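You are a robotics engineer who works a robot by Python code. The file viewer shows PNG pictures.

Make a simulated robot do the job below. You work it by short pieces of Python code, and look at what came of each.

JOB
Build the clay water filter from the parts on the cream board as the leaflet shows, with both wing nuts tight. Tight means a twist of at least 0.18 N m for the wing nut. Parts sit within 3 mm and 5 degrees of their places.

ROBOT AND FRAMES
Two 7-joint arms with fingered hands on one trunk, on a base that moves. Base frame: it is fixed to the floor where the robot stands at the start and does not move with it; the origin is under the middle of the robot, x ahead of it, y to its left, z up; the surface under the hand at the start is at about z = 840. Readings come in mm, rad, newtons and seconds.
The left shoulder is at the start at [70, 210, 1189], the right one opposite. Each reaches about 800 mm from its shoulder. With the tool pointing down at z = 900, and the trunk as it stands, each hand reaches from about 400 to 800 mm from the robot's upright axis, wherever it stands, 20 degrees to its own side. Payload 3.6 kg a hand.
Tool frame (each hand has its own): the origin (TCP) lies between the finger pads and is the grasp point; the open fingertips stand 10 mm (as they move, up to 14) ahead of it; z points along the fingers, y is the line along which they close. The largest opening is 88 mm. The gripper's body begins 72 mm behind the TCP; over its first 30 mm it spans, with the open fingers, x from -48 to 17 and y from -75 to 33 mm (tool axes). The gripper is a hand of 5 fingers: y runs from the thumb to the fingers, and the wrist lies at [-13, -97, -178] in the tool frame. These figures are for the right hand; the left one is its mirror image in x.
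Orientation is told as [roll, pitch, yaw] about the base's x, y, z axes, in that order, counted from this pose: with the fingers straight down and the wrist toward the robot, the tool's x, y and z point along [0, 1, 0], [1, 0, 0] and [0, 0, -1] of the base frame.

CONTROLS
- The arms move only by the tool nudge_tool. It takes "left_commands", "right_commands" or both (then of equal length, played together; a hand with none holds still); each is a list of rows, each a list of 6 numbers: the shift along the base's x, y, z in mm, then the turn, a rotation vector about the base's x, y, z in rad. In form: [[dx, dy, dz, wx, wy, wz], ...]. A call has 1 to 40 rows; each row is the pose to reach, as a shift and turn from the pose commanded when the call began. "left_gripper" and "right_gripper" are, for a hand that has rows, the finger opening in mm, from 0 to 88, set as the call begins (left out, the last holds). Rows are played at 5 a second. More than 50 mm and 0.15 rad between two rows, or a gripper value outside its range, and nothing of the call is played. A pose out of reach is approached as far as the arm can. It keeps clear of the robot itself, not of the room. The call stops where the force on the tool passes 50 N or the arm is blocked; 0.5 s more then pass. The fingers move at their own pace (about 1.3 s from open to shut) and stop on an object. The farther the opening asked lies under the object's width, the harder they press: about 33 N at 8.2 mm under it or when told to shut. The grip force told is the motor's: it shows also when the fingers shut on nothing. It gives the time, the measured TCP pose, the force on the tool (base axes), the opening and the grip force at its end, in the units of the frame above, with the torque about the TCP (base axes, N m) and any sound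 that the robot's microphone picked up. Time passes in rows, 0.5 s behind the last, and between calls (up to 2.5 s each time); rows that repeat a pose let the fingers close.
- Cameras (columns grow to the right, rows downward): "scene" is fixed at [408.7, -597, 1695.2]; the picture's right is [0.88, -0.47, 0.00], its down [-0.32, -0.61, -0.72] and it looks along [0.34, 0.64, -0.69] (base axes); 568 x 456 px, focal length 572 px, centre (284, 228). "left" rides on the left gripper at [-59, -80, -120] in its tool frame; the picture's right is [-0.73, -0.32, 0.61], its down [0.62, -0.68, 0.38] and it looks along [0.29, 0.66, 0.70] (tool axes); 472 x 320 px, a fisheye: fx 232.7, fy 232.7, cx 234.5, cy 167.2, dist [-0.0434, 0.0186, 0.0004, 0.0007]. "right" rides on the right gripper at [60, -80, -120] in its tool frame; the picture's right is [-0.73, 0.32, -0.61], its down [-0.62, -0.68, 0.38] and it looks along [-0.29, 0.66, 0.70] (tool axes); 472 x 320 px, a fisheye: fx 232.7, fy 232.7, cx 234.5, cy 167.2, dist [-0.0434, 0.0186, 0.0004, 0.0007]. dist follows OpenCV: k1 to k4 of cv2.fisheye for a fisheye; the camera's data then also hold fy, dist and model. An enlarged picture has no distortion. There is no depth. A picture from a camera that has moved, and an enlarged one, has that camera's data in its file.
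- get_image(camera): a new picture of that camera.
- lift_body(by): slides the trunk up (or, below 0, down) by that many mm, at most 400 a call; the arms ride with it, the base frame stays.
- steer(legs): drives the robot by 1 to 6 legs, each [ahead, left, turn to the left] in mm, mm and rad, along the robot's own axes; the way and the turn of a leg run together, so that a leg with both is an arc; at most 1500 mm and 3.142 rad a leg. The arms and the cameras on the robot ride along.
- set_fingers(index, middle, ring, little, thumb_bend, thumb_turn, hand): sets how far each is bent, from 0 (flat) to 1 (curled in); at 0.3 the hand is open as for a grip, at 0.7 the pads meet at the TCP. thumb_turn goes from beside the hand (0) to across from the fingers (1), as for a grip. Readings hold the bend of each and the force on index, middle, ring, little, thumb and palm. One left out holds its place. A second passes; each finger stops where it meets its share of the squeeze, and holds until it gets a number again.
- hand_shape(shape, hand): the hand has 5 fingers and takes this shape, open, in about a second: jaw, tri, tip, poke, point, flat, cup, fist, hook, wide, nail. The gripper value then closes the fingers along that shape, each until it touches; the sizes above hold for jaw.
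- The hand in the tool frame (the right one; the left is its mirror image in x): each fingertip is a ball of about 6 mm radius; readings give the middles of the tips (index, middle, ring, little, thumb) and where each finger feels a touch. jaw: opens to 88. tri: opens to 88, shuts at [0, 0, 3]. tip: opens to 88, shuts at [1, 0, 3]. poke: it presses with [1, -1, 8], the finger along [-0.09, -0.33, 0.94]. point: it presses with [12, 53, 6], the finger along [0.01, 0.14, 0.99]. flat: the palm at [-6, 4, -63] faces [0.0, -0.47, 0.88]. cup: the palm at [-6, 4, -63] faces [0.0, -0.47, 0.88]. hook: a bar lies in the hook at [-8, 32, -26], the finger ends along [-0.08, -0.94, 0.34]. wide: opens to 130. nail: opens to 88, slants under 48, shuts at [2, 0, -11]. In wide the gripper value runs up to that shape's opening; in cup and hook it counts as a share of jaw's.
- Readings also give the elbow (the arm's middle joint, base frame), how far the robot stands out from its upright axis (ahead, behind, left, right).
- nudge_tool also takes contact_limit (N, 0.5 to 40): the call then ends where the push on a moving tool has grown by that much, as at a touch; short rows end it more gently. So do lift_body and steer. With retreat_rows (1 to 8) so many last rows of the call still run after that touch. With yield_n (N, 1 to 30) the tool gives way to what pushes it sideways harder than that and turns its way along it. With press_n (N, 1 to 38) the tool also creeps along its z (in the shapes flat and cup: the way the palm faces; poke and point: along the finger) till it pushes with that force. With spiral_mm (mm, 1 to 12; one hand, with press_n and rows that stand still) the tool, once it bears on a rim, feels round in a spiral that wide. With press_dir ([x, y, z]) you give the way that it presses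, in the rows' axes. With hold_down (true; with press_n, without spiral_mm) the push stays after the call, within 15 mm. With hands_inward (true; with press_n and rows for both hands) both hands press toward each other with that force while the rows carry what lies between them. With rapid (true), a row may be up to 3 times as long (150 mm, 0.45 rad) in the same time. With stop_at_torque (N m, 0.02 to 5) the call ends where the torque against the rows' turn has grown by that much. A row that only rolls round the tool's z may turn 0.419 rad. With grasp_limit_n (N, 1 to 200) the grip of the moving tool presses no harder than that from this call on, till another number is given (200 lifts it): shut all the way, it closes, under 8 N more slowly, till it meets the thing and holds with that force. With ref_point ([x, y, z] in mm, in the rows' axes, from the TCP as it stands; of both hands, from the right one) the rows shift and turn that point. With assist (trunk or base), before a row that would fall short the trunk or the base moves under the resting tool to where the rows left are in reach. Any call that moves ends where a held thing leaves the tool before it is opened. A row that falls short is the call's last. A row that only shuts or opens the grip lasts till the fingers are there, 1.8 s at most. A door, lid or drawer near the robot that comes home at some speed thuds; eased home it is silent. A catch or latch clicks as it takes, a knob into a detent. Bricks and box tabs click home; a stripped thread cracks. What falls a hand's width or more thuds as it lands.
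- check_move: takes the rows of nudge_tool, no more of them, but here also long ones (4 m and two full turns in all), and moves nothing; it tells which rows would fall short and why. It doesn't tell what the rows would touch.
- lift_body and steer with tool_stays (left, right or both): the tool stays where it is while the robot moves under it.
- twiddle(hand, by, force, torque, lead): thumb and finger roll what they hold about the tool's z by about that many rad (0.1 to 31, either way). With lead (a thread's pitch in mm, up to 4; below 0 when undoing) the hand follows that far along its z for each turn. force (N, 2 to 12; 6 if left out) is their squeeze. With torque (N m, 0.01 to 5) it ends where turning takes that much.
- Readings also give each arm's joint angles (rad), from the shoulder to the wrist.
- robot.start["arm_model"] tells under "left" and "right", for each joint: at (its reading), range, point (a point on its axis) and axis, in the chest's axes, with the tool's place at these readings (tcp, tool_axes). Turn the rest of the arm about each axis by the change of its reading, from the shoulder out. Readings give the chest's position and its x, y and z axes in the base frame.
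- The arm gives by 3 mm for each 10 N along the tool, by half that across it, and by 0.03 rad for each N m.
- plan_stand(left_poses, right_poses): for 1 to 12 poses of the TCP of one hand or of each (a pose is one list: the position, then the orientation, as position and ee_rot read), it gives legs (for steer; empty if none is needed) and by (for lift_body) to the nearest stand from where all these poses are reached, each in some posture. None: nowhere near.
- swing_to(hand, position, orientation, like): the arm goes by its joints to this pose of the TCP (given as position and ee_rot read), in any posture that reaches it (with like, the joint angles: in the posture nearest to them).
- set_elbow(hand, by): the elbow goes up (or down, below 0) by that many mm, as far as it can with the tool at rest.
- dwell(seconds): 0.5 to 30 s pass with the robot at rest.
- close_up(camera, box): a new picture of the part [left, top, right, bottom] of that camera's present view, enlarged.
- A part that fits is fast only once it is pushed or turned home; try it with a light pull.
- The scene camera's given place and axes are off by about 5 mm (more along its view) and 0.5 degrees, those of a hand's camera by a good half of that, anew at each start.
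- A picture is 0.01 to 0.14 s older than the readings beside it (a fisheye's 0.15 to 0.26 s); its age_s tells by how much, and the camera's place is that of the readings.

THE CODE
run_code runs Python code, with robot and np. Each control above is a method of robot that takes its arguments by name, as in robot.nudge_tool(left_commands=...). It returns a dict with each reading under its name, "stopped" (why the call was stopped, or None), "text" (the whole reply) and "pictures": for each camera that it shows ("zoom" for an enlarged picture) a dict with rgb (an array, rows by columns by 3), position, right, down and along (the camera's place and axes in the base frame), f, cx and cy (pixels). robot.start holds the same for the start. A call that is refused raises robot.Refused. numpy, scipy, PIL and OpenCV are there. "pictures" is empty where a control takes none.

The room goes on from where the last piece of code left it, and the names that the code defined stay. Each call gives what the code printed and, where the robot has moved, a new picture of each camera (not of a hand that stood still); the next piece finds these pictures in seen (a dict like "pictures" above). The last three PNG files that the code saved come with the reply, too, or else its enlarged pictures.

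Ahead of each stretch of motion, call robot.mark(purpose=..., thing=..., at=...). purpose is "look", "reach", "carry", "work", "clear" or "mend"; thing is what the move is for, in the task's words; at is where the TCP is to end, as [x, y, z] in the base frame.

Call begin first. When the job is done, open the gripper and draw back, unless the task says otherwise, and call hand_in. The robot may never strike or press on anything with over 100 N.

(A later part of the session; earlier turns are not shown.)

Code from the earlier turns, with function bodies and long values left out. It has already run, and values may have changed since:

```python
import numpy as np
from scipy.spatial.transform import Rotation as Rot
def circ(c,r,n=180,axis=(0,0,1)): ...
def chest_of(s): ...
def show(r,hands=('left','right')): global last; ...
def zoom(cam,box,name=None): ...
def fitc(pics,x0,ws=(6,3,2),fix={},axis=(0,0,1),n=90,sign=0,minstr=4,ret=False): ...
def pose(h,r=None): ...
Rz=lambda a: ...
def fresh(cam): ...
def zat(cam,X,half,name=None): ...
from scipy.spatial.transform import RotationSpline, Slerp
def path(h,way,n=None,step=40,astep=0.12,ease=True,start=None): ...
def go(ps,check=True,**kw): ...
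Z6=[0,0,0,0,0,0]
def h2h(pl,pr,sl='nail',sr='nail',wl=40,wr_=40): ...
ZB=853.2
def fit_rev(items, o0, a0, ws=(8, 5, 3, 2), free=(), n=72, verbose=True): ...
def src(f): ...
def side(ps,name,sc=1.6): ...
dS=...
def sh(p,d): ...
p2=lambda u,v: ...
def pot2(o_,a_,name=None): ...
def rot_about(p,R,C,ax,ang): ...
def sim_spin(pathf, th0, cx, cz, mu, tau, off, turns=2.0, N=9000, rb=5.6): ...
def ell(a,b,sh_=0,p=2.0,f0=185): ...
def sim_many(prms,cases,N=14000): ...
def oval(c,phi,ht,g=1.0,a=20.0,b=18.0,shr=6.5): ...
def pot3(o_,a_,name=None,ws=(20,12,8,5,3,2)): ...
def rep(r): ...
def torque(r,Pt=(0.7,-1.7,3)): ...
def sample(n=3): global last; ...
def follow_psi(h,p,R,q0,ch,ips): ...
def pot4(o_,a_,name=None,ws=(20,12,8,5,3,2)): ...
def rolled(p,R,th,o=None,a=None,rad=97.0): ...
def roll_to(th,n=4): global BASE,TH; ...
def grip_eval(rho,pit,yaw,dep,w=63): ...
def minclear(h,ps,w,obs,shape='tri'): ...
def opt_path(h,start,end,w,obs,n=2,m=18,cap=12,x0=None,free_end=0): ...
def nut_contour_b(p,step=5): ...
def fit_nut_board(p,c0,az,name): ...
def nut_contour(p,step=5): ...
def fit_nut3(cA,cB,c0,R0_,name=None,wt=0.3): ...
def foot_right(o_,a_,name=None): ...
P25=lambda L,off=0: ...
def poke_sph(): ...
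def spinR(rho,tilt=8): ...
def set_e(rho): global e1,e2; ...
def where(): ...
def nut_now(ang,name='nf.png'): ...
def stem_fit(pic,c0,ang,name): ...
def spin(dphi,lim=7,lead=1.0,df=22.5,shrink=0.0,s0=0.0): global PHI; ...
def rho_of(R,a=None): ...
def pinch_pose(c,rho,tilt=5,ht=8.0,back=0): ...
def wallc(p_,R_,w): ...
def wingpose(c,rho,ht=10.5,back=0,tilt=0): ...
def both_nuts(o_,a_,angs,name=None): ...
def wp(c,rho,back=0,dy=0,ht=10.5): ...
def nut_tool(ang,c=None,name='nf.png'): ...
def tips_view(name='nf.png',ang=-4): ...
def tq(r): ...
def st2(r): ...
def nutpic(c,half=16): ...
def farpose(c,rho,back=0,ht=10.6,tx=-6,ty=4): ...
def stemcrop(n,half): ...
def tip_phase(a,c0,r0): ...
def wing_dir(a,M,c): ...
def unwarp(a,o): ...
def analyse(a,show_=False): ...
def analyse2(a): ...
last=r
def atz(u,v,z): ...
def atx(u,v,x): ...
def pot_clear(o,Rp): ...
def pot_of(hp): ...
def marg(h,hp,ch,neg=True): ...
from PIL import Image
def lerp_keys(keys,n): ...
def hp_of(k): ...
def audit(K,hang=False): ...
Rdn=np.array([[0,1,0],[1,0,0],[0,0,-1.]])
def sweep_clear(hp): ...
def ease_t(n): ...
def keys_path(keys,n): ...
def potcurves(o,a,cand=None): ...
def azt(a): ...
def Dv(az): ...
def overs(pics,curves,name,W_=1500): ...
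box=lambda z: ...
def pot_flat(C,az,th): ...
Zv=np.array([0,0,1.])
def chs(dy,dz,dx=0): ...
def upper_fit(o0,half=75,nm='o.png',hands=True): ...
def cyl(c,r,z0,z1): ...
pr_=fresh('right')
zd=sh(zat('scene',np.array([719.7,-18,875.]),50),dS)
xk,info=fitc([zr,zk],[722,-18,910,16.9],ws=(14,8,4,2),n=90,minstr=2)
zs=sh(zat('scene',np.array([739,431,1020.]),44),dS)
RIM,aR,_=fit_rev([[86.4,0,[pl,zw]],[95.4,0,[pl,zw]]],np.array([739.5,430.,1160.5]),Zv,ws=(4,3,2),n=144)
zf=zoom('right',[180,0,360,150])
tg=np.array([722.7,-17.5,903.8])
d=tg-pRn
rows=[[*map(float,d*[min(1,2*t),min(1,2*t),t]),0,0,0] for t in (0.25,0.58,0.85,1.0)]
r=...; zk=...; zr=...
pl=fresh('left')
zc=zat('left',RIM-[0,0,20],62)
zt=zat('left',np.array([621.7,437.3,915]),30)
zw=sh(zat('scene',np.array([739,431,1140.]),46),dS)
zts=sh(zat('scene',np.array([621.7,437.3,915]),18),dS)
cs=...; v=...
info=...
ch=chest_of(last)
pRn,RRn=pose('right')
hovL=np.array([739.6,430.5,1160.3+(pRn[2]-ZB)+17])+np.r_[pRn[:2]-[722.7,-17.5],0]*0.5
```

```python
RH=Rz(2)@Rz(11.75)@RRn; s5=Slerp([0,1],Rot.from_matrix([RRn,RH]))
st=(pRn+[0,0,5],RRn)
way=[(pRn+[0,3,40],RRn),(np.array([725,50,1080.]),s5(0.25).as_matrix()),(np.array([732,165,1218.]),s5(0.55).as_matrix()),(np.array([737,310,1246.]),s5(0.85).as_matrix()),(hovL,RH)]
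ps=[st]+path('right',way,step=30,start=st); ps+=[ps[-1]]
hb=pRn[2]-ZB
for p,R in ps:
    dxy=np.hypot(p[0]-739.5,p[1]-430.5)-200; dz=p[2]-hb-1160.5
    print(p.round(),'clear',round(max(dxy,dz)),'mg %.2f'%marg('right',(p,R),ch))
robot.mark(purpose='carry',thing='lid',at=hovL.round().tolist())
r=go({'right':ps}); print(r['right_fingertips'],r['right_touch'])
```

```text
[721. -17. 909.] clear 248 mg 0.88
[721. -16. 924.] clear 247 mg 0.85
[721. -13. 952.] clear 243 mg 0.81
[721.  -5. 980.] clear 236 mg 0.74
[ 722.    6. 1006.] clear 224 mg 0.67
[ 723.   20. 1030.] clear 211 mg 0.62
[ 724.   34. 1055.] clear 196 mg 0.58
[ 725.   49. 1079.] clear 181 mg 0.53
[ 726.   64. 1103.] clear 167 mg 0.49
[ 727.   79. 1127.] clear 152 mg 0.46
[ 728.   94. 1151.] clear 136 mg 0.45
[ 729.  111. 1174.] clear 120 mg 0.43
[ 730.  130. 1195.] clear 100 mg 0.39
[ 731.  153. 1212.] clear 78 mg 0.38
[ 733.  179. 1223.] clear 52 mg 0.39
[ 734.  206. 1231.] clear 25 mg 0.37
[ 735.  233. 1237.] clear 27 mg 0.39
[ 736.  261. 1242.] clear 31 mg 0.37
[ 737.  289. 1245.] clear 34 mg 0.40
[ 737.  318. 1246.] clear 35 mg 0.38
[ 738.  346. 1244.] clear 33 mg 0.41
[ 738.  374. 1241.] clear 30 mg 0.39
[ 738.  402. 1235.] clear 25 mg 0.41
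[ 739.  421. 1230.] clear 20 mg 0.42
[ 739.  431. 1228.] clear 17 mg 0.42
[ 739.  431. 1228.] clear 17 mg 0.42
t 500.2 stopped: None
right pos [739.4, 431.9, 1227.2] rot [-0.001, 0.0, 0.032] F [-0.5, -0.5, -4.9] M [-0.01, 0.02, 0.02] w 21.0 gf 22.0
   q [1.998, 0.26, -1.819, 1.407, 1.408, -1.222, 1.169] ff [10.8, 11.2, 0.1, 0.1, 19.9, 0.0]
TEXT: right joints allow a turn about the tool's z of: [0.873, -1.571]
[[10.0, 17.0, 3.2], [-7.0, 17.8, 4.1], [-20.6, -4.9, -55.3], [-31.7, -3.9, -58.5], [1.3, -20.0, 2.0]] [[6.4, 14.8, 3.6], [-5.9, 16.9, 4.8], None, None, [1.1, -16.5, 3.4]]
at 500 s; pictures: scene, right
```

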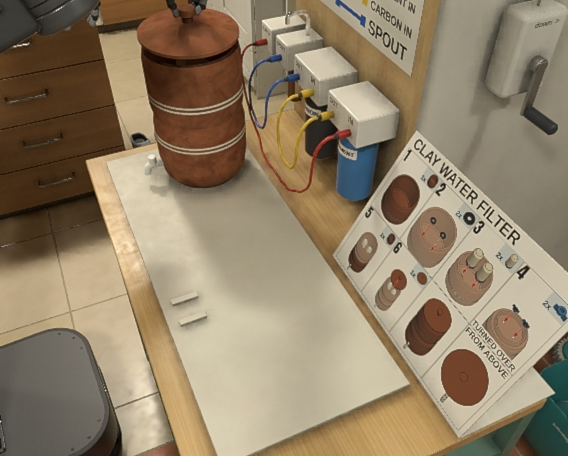

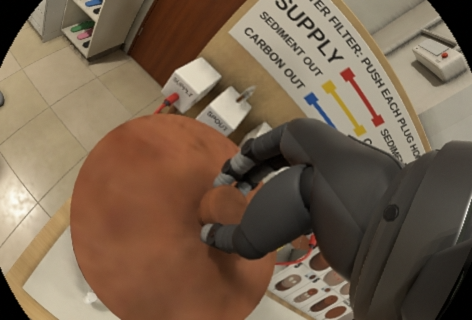

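```python
zw=sh(zat('scene',np.array([739,431,1170.]),46),dS); zw['cam']='scene'
zc=zat('left',np.array([739.5,431,1175.]),70); zc['cam']='left'
pr_=fresh('right')
e0=pose('right')[0]+[1.5,0,864.6-903.6]
# cameras shifted so that each sees the pot's rim at the same place
RS_,RLc=np.array([739.37,428.7,1160.4]),np.array([739.7,431.9,1161.2])
zw2=sh(zw,RIM-RS_); zw2['cam']='scene'; zc2=sh(zc,RIM-RLc); zc2['cam']='left'
for nm,pp_ in (('scene',[zw2]),('left',[zc2]),('both',[zw2,zc2]),('right',[pr_])):
    o_,a_,rh=fit_rev([[98.8,0,pp_]],e0,Zv,ws=(10,6,4,2),n=144); print(nm,o_,azt(a_),'off',o_-RIM)
    if nm=='both': oLd,aLd=o_,a_
print('rim check',fitc([zw2],[*RIM,95.4],ws=(3,2),fix={2:RIM[2],3:95.4}),fitc([zc2],[*RIM,95.4],ws=(3,2),fix={2:RIM[2],3:95.4}))
overs([zw2,zc2],[circ(oLd,98.8,120,aLd),circ(RIM,95.4,120),circ(RIM,86.4,120)],'o.png',1700)
```

```text
rh [[98.8, 0.0]] [(0, 131, 0.05)]
scene [ 741.1   433.16 1186.14] (-80.1, 2.3) off [ 0.77  2.67 26.61]
rh [[98.8, 0.0]] [(0, 132, 0.05)]
left [ 739.99  429.58 1186.75] (-78.9, 2.3) off [-0.34 -0.9  27.22]
rh [[98.8, 0.0]] [(0, 121, 0.23), (0, 126, 0.28)]
both [ 739.85  430.2  1187.21] (-72.7, 2.1) off [-0.48 -0.28 27.67]
rh [[98.8, 0.0]] [(0, 91, 0.12)]
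right [ 739.55  432.15 1188.14] (-84.9, 2.3) off [-0.79  1.66 28.6 ]
rim check (array([ 740.72,  430.65, 1159.54,   95.4 ]), [(46, 0.04)]) (array([ 739.44,  429.97, 1159.54,   95.4 ]), [(38, 0.06)])
at 500 s; pictures: o.png
```

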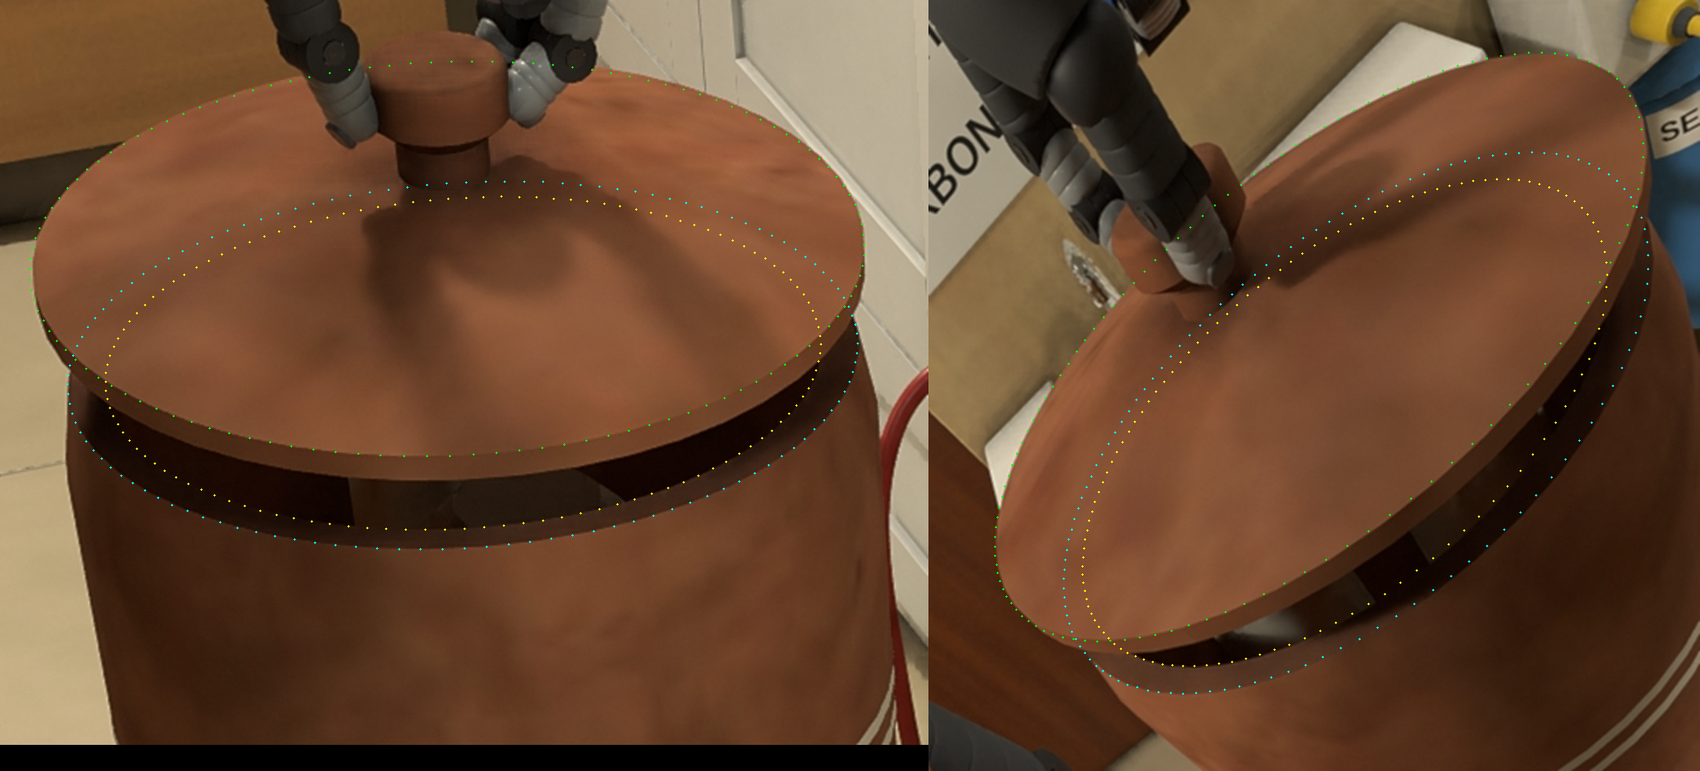

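```python
w=np.array([-0.0395,-0.007,0]); rows=[]
for t,z in ((0.45,4),(0.85,9),(1,13),(1,16),(1,18.5),(1,20.5),(1,22.2),(1,23.6)):
    d=t*(np.cross(w,[0,0,40])+[0.7,0,0])-[0,0,z]; rows.append([*map(float,d),*map(float,t*w)])
robot.mark(purpose='carry',thing='lid',at=(pose('right')[0]+rows[-1][:3]).round().tolist())
r=robot.nudge_tool(right_commands=rows,contact_limit=6.5); show(r,['right']); print(r['right_fingertips'])
def lid_meas(nm='o.png'):
    zw=sh(zat('scene',np.array([739,431,1165.]),46),dS+RIM-RS_); zw['cam']='scene'
    zc=sh(zat('left',np.array([739.5,431,1165.]),70),RIM-RLc); zc['cam']='left'
    for n_,pp_ in (('scene',[zw]),('left',[zc]),('both',[zw,zc])):
        o_,a_,rh=fit_rev([[98.8,0,pp_]],RIM+[0,0,6.5],Zv,ws=(8,5,3,2),n=144); print(n_,o_,azt(a_),'off',o_-RIM)
    overs([zw,zc],[circ(o_,98.8,120,a_)],nm,1700); return zw,zc
zw,zc=lid_meas()
```

```text
t 502.5 stopped: None
right pos [739.7, 431.5, 1204.7] rot [-0.039, -0.005, 0.031] F [-0.8, -0.4, -4.2] M [0.0, -0.01, -0.02] w 21.0 gf 22.5
   q [1.99, 0.237, -1.868, 1.419, 1.379, -1.204, 1.201] ff [11.7, 14.2, 0.1, 0.1, 21.3, 0.0]
TEXT: right joints allow a turn about the tool's z of: [0.873, -1.571]
[[6.7, 16.4, 2.3], [-7.0, 17.8, 4.1], [-20.6, -4.9, -55.3], [-30.0, -3.9, -60.5], [1.4, -20.4, 2.3]]
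rh [[98.8, 0.0]] [(0, 125, 0.06)]
scene [ 741.21  432.11 1163.83] (21.5, 0.1) off [0.88 1.62 4.3 ]
rh [[98.8, 0.0]] [(0, 134, 0.07)]
left [ 740.06  427.96 1164.55] (14.8, 0.1) off [-0.28 -2.52  5.01]
rh [[98.8, 0.0]] [(0, 114, 0.28), (0, 129, 0.31)]
both [ 739.81  428.66 1165.14] (35.9, 0.5) off [-0.52 -1.83  5.61]
at 503 s; pictures: scene, right, o.png
```

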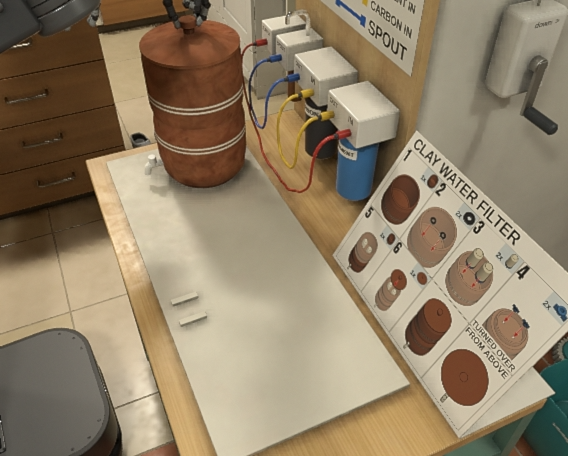

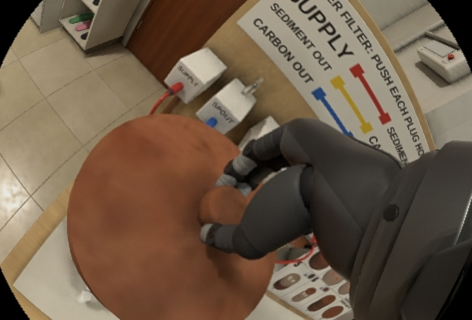

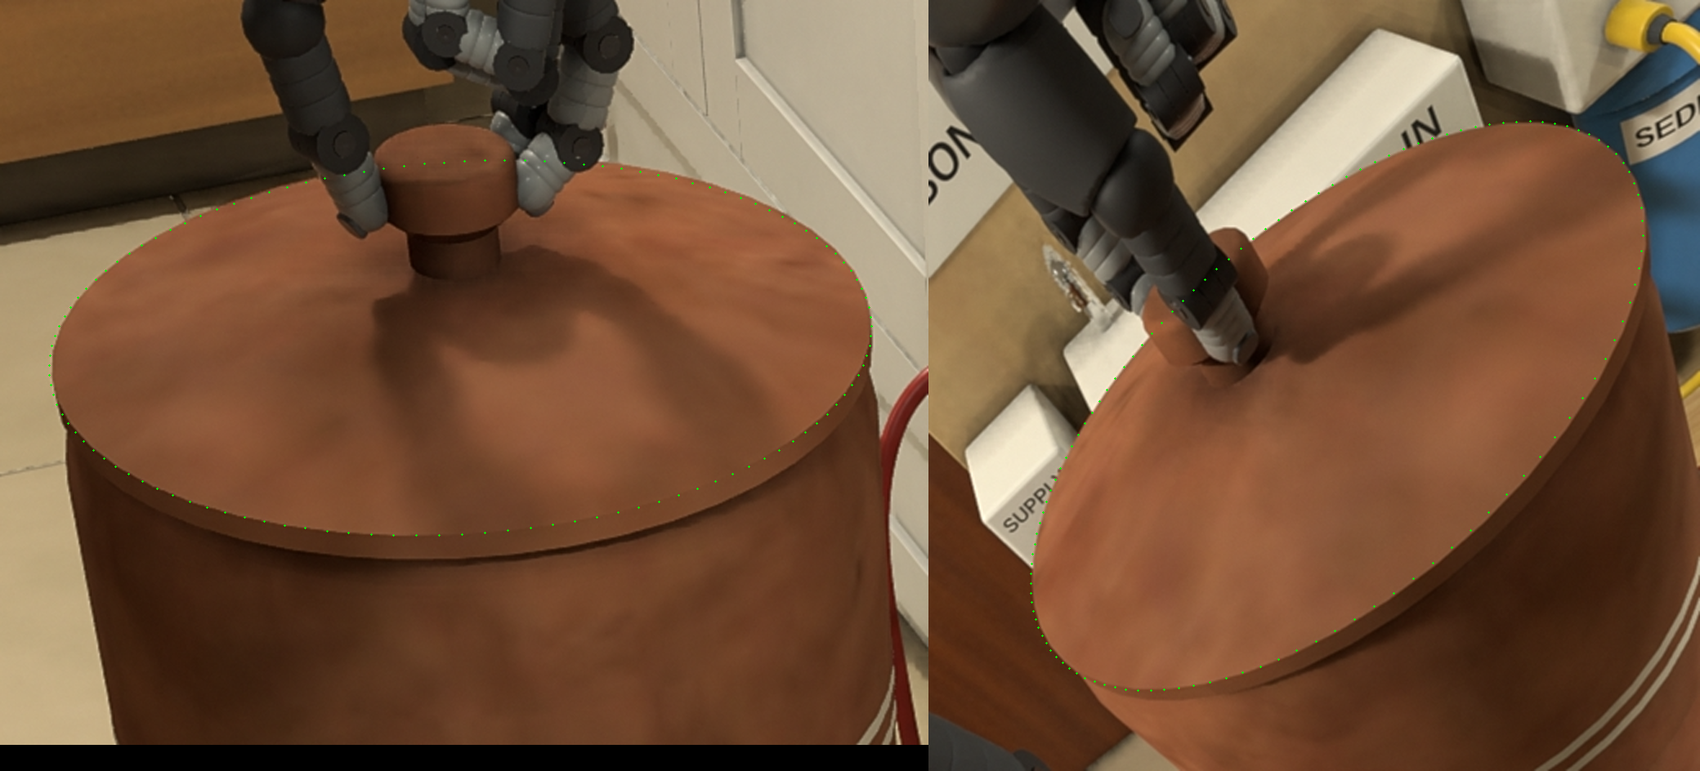

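```python
rows=[[0.3,1.7,0,0,0,0],[0.3,1.8,-0.8,0,0,0],[0.3,1.8,-1.8,0,0,0]]
r=robot.nudge_tool(right_commands=rows); show(r,['right'])
zw,zc=lid_meas()
```

```text
t 503.4 stopped: None
right pos [739.4, 433.4, 1204.8] rot [-0.039, -0.005, 0.031] F [-0.4, -0.2, -2.7] M [-0.02, 0.0, 0.0] w 21.0 gf 21.4
   q [1.986, 0.23, -1.866, 1.412, 1.379, -1.204, 1.201] ff [11.0, 14.4, 0.0, 0.1, 21.1, 0.0]
TEXT: right joints allow a turn about the tool's z of: [0.873, -1.571]
rh [[98.8, 0.0]] [(0, 125, 0.04)]
scene [ 741.85  433.68 1163.83] (34.2, 0.1) off [1.51 3.19 4.29]
rh [[98.8, 0.0]] [(0, 137, 0.04)]
left [ 740.51  429.35 1164.65] (5.2, 0.1) off [ 0.17 -1.14  5.12]
rh [[98.8, 0.0]] [(0, 108, 0.31), (0, 120, 0.28)]
both [ 740.47  430.02 1165.2 ] (35.2, 0.5) off [ 0.13 -0.47  5.66]
at 503 s; pictures: scene, o.png
```

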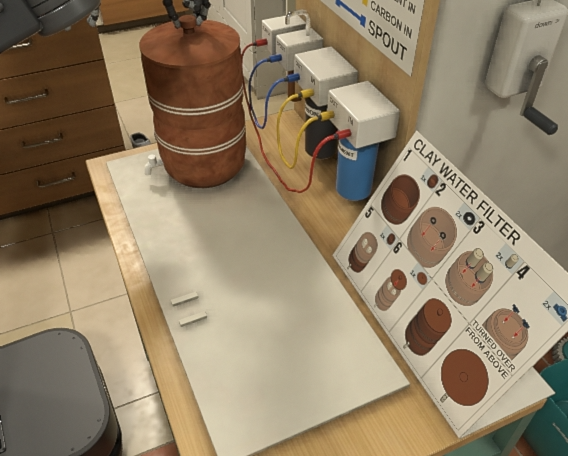

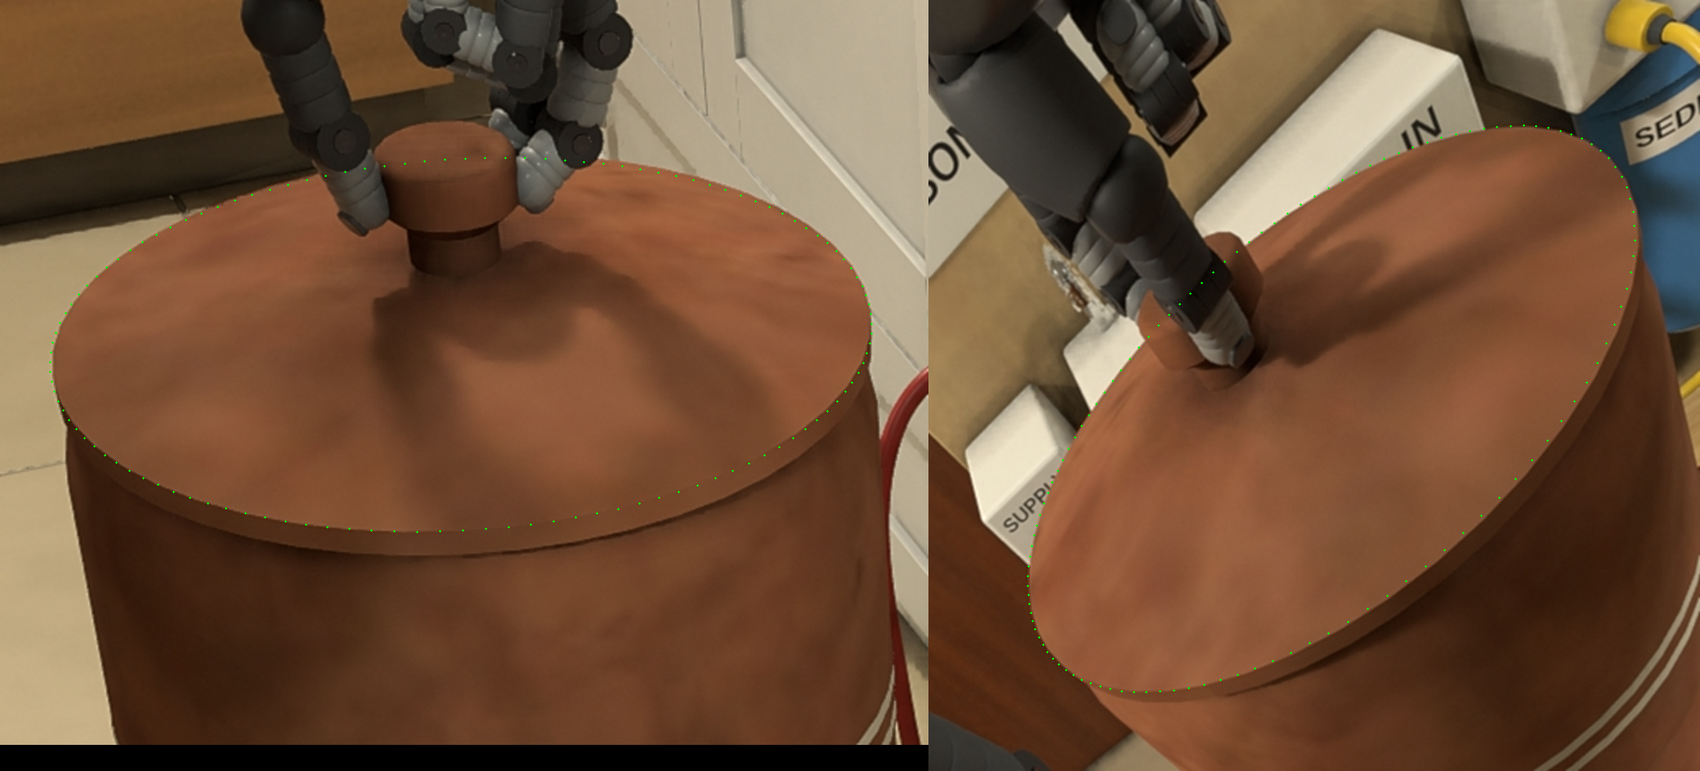

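```python
pRn,RRn=pose('right'); restR=np.array([600,230,1245.]); st=(pRn+[0,0,8],RRn)
ps=[(pRn,RRn),st]+path('right',[(pRn+[0,0,28],RRn),(pRn+[-35,-45,50],RRn),(restR,Rz(5)@Rdn)],step=32,start=st)
obs={'stack':cyl((739.5,430.5),101,853,1186),'knob':cyl((740,430.5),17,1180,1210)}
print(np.round([p for p,_ in ps]).tolist()); print(minclear('right',ps,60,obs).round()); print(h2h([pose('left')]*len(ps),ps,'tri','tri',34,60))
robot.mark(purpose='clear',thing='lid',at=restR.tolist())
r=go({'right':ps},right_gripper=60)
zw,zc=lid_meas()
```

```text
[[739.0, 433.0, 1205.0], [739.0, 433.0, 1213.0], [739.0, 433.0, 1229.0], [728.0, 419.0, 1247.0], [711.0, 397.0, 1254.0], [694.0, 374.0, 1255.0], [678.0, 351.0, 1255.0], [662.0, 327.0, 1254.0], [646.0, 304.0, 1253.0], [630.0, 280.0, 1251.0], [615.0, 256.0, 1249.0], [605.0, 239.0, 1246.0], [600.0, 230.0, 1245.0]]
[[  9.  17.  32.  51.  58.  59.  59.  58.  63.  78.  98. 113. 121.]
 [ 12.  12.  18.  28.  35.  45.  64.  88. 114. 140. 167. 186. 195.]]
[59, 64, 76, 85, 88, 91, 91, 87, 90, 99, 114, 127, 134]
t 507.9 stopped: None
right pos [600.2, 229.4, 1243.4] rot [-0.002, 0.003, 0.088] F [0.4, -0.1, 0.4] M [0.01, -0.01, -0.02] w 60.0 gf 0.0
   q [2.37, 1.031, -2.03, 2.168, 1.477, -1.211, 1.052] ff [0.0, 0.0, 0.0, 0.0, 0.1, 0.0]
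TEXT: right joints allow a turn about the tool's z of: [1.396, -1.745]
rh [[98.8, 0.0]] [(0, 121, 0.04)]
scene [ 741.82  433.93 1163.84] (15.9, 0.1) off [1.49 3.44 4.3 ]
rh [[98.8, 0.0]] [(0, 131, 0.04)]
left [ 739.53  430.75 1164.18] (26.7, 0.2) off [-0.81  0.26  4.64]
rh [[98.8, 0.0]] [(0, 88, 0.25), (0, 101, 0.3)]
both [ 740.91  431.67 1164.04] (57.2, 0.8) off [0.58 1.18 4.5 ]
at 508 s; pictures: scene, right, o.png
```

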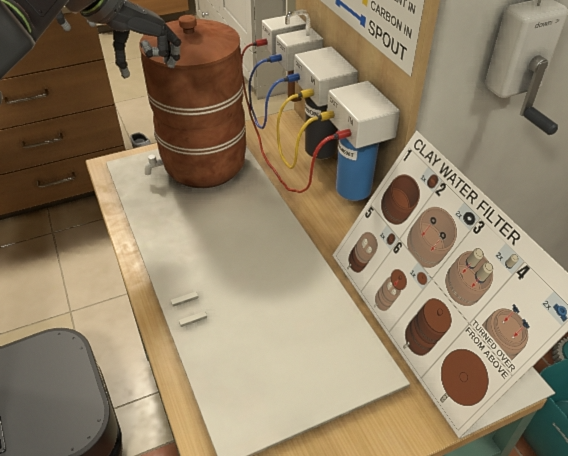

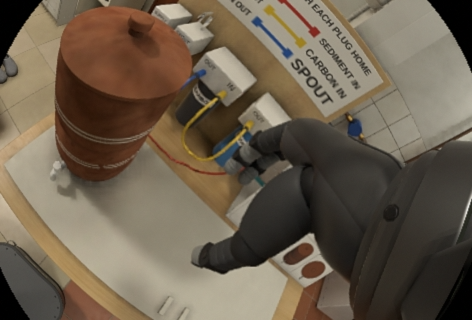

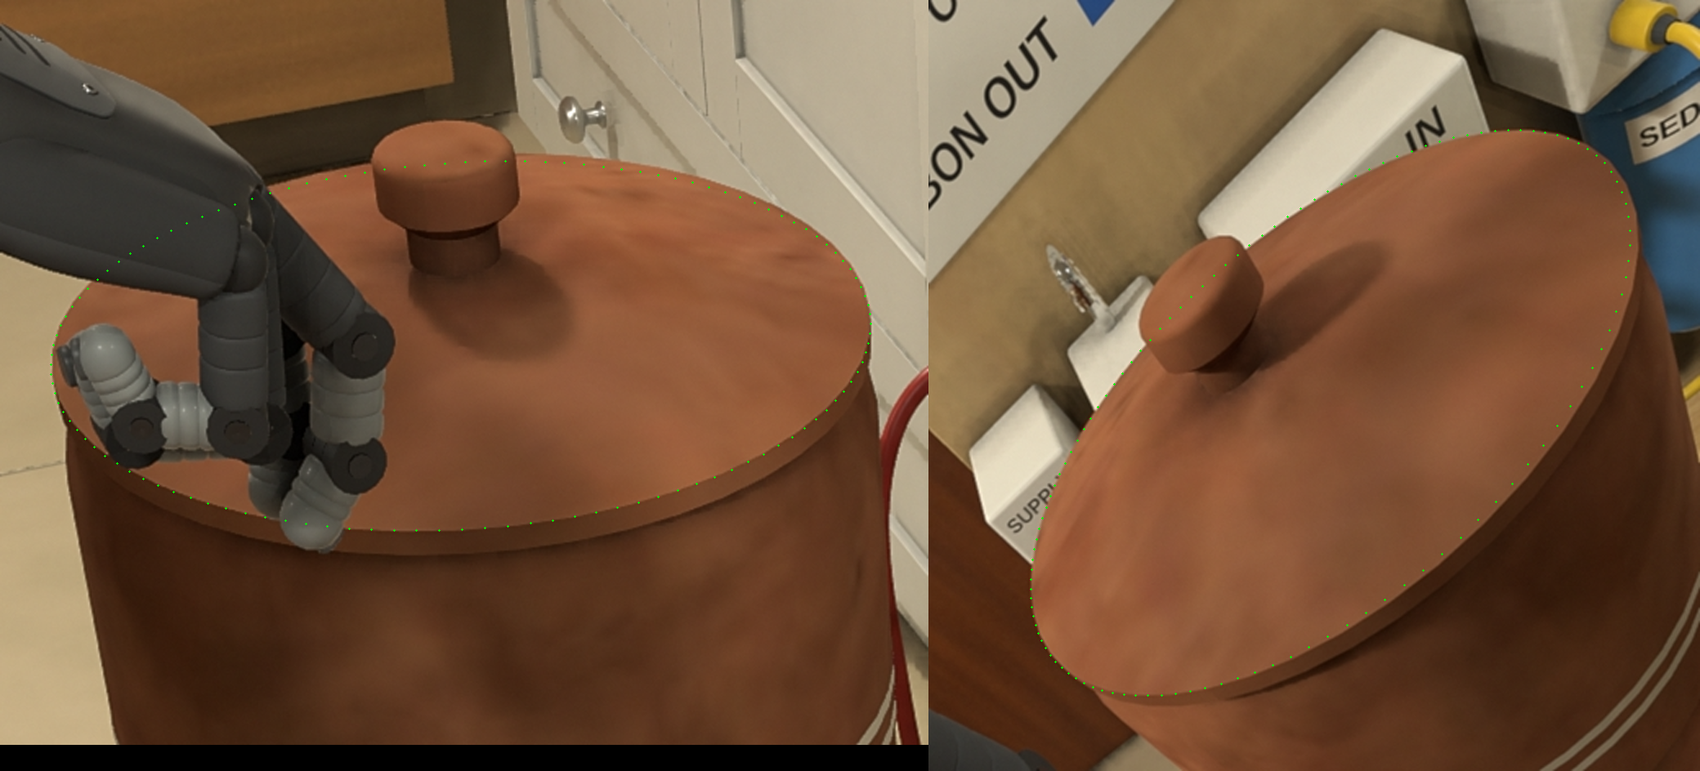

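```python
zs=sh(zat('scene',np.array([739,431,1020.]),44),dS); zs['cam']='scene'
print('seat (lower centre 740.6,429.3)',fitc([zs],[740.6,429.3,1022.7,95.8],ws=(4,3,2),fix={2:1022.7,3:95.8},n=180))
zw=sh(zat('scene',np.array([739,431,1165.]),46),dS); zw['cam']='scene'
for z_ in (1166.0,1166.5): print('lid (rim centre 739.4,428.7 at z 1160.4)',z_,fitc([zw],[739.5,428.5,z_,98.5],ws=(5,3,2),fix={2:z_},n=180))
s0=np.asarray(robot.start['pictures']['scene']['rgb']); s1=np.asarray(fresh('scene')['rgb'])
side([s0,s1],'a.png',1.4)
zl=zat('left',np.array([739,431,1030.]),120); zr=zat('right',np.array([739,431,1040.]),105); side([zl,zr],'b.png',1.4)
```

```text
seat (lower centre 740.6,429.3) (array([ 739.74,  429.6 , 1022.7 ,   95.8 ]), [(57, 0.07)])
lid (rim centre 739.4,428.7 at z 1160.4) 1166.0 (array([ 740.03,  429.59, 1166.  ,   98.53]), [(151, 0.07)])
lid (rim centre 739.4,428.7 at z 1160.4) 1166.5 (array([ 739.71,  428.61, 1166.5 ,   98.43]), [(151, 0.07)])
at 508 s; pictures: a.png, b.png
```

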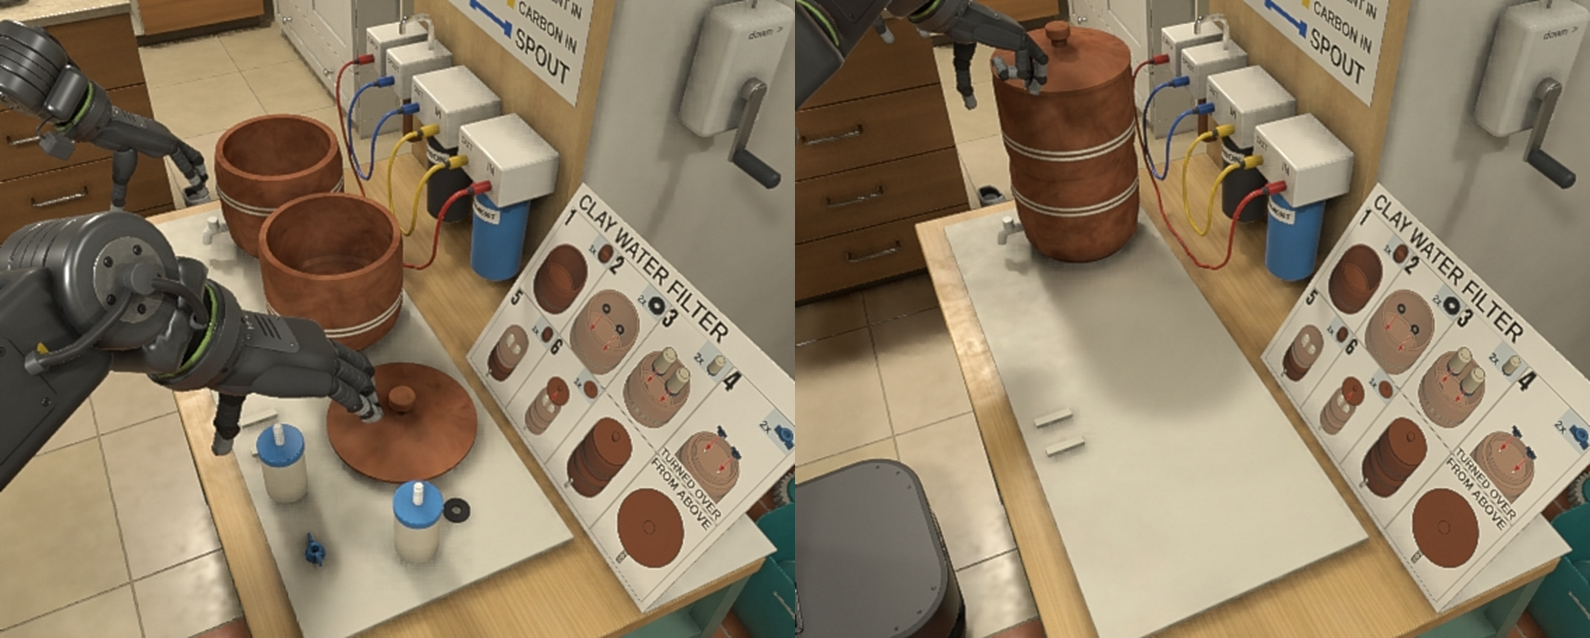

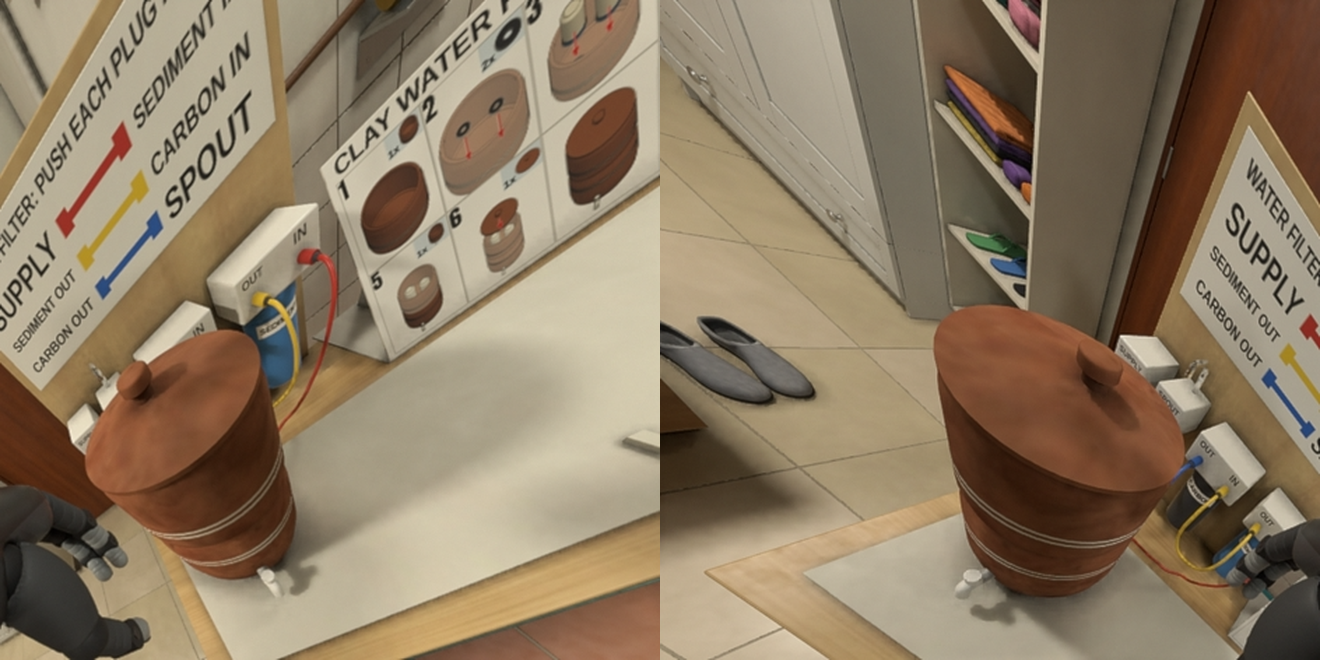

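Request:
hand_in()

```text
Handed in.
```

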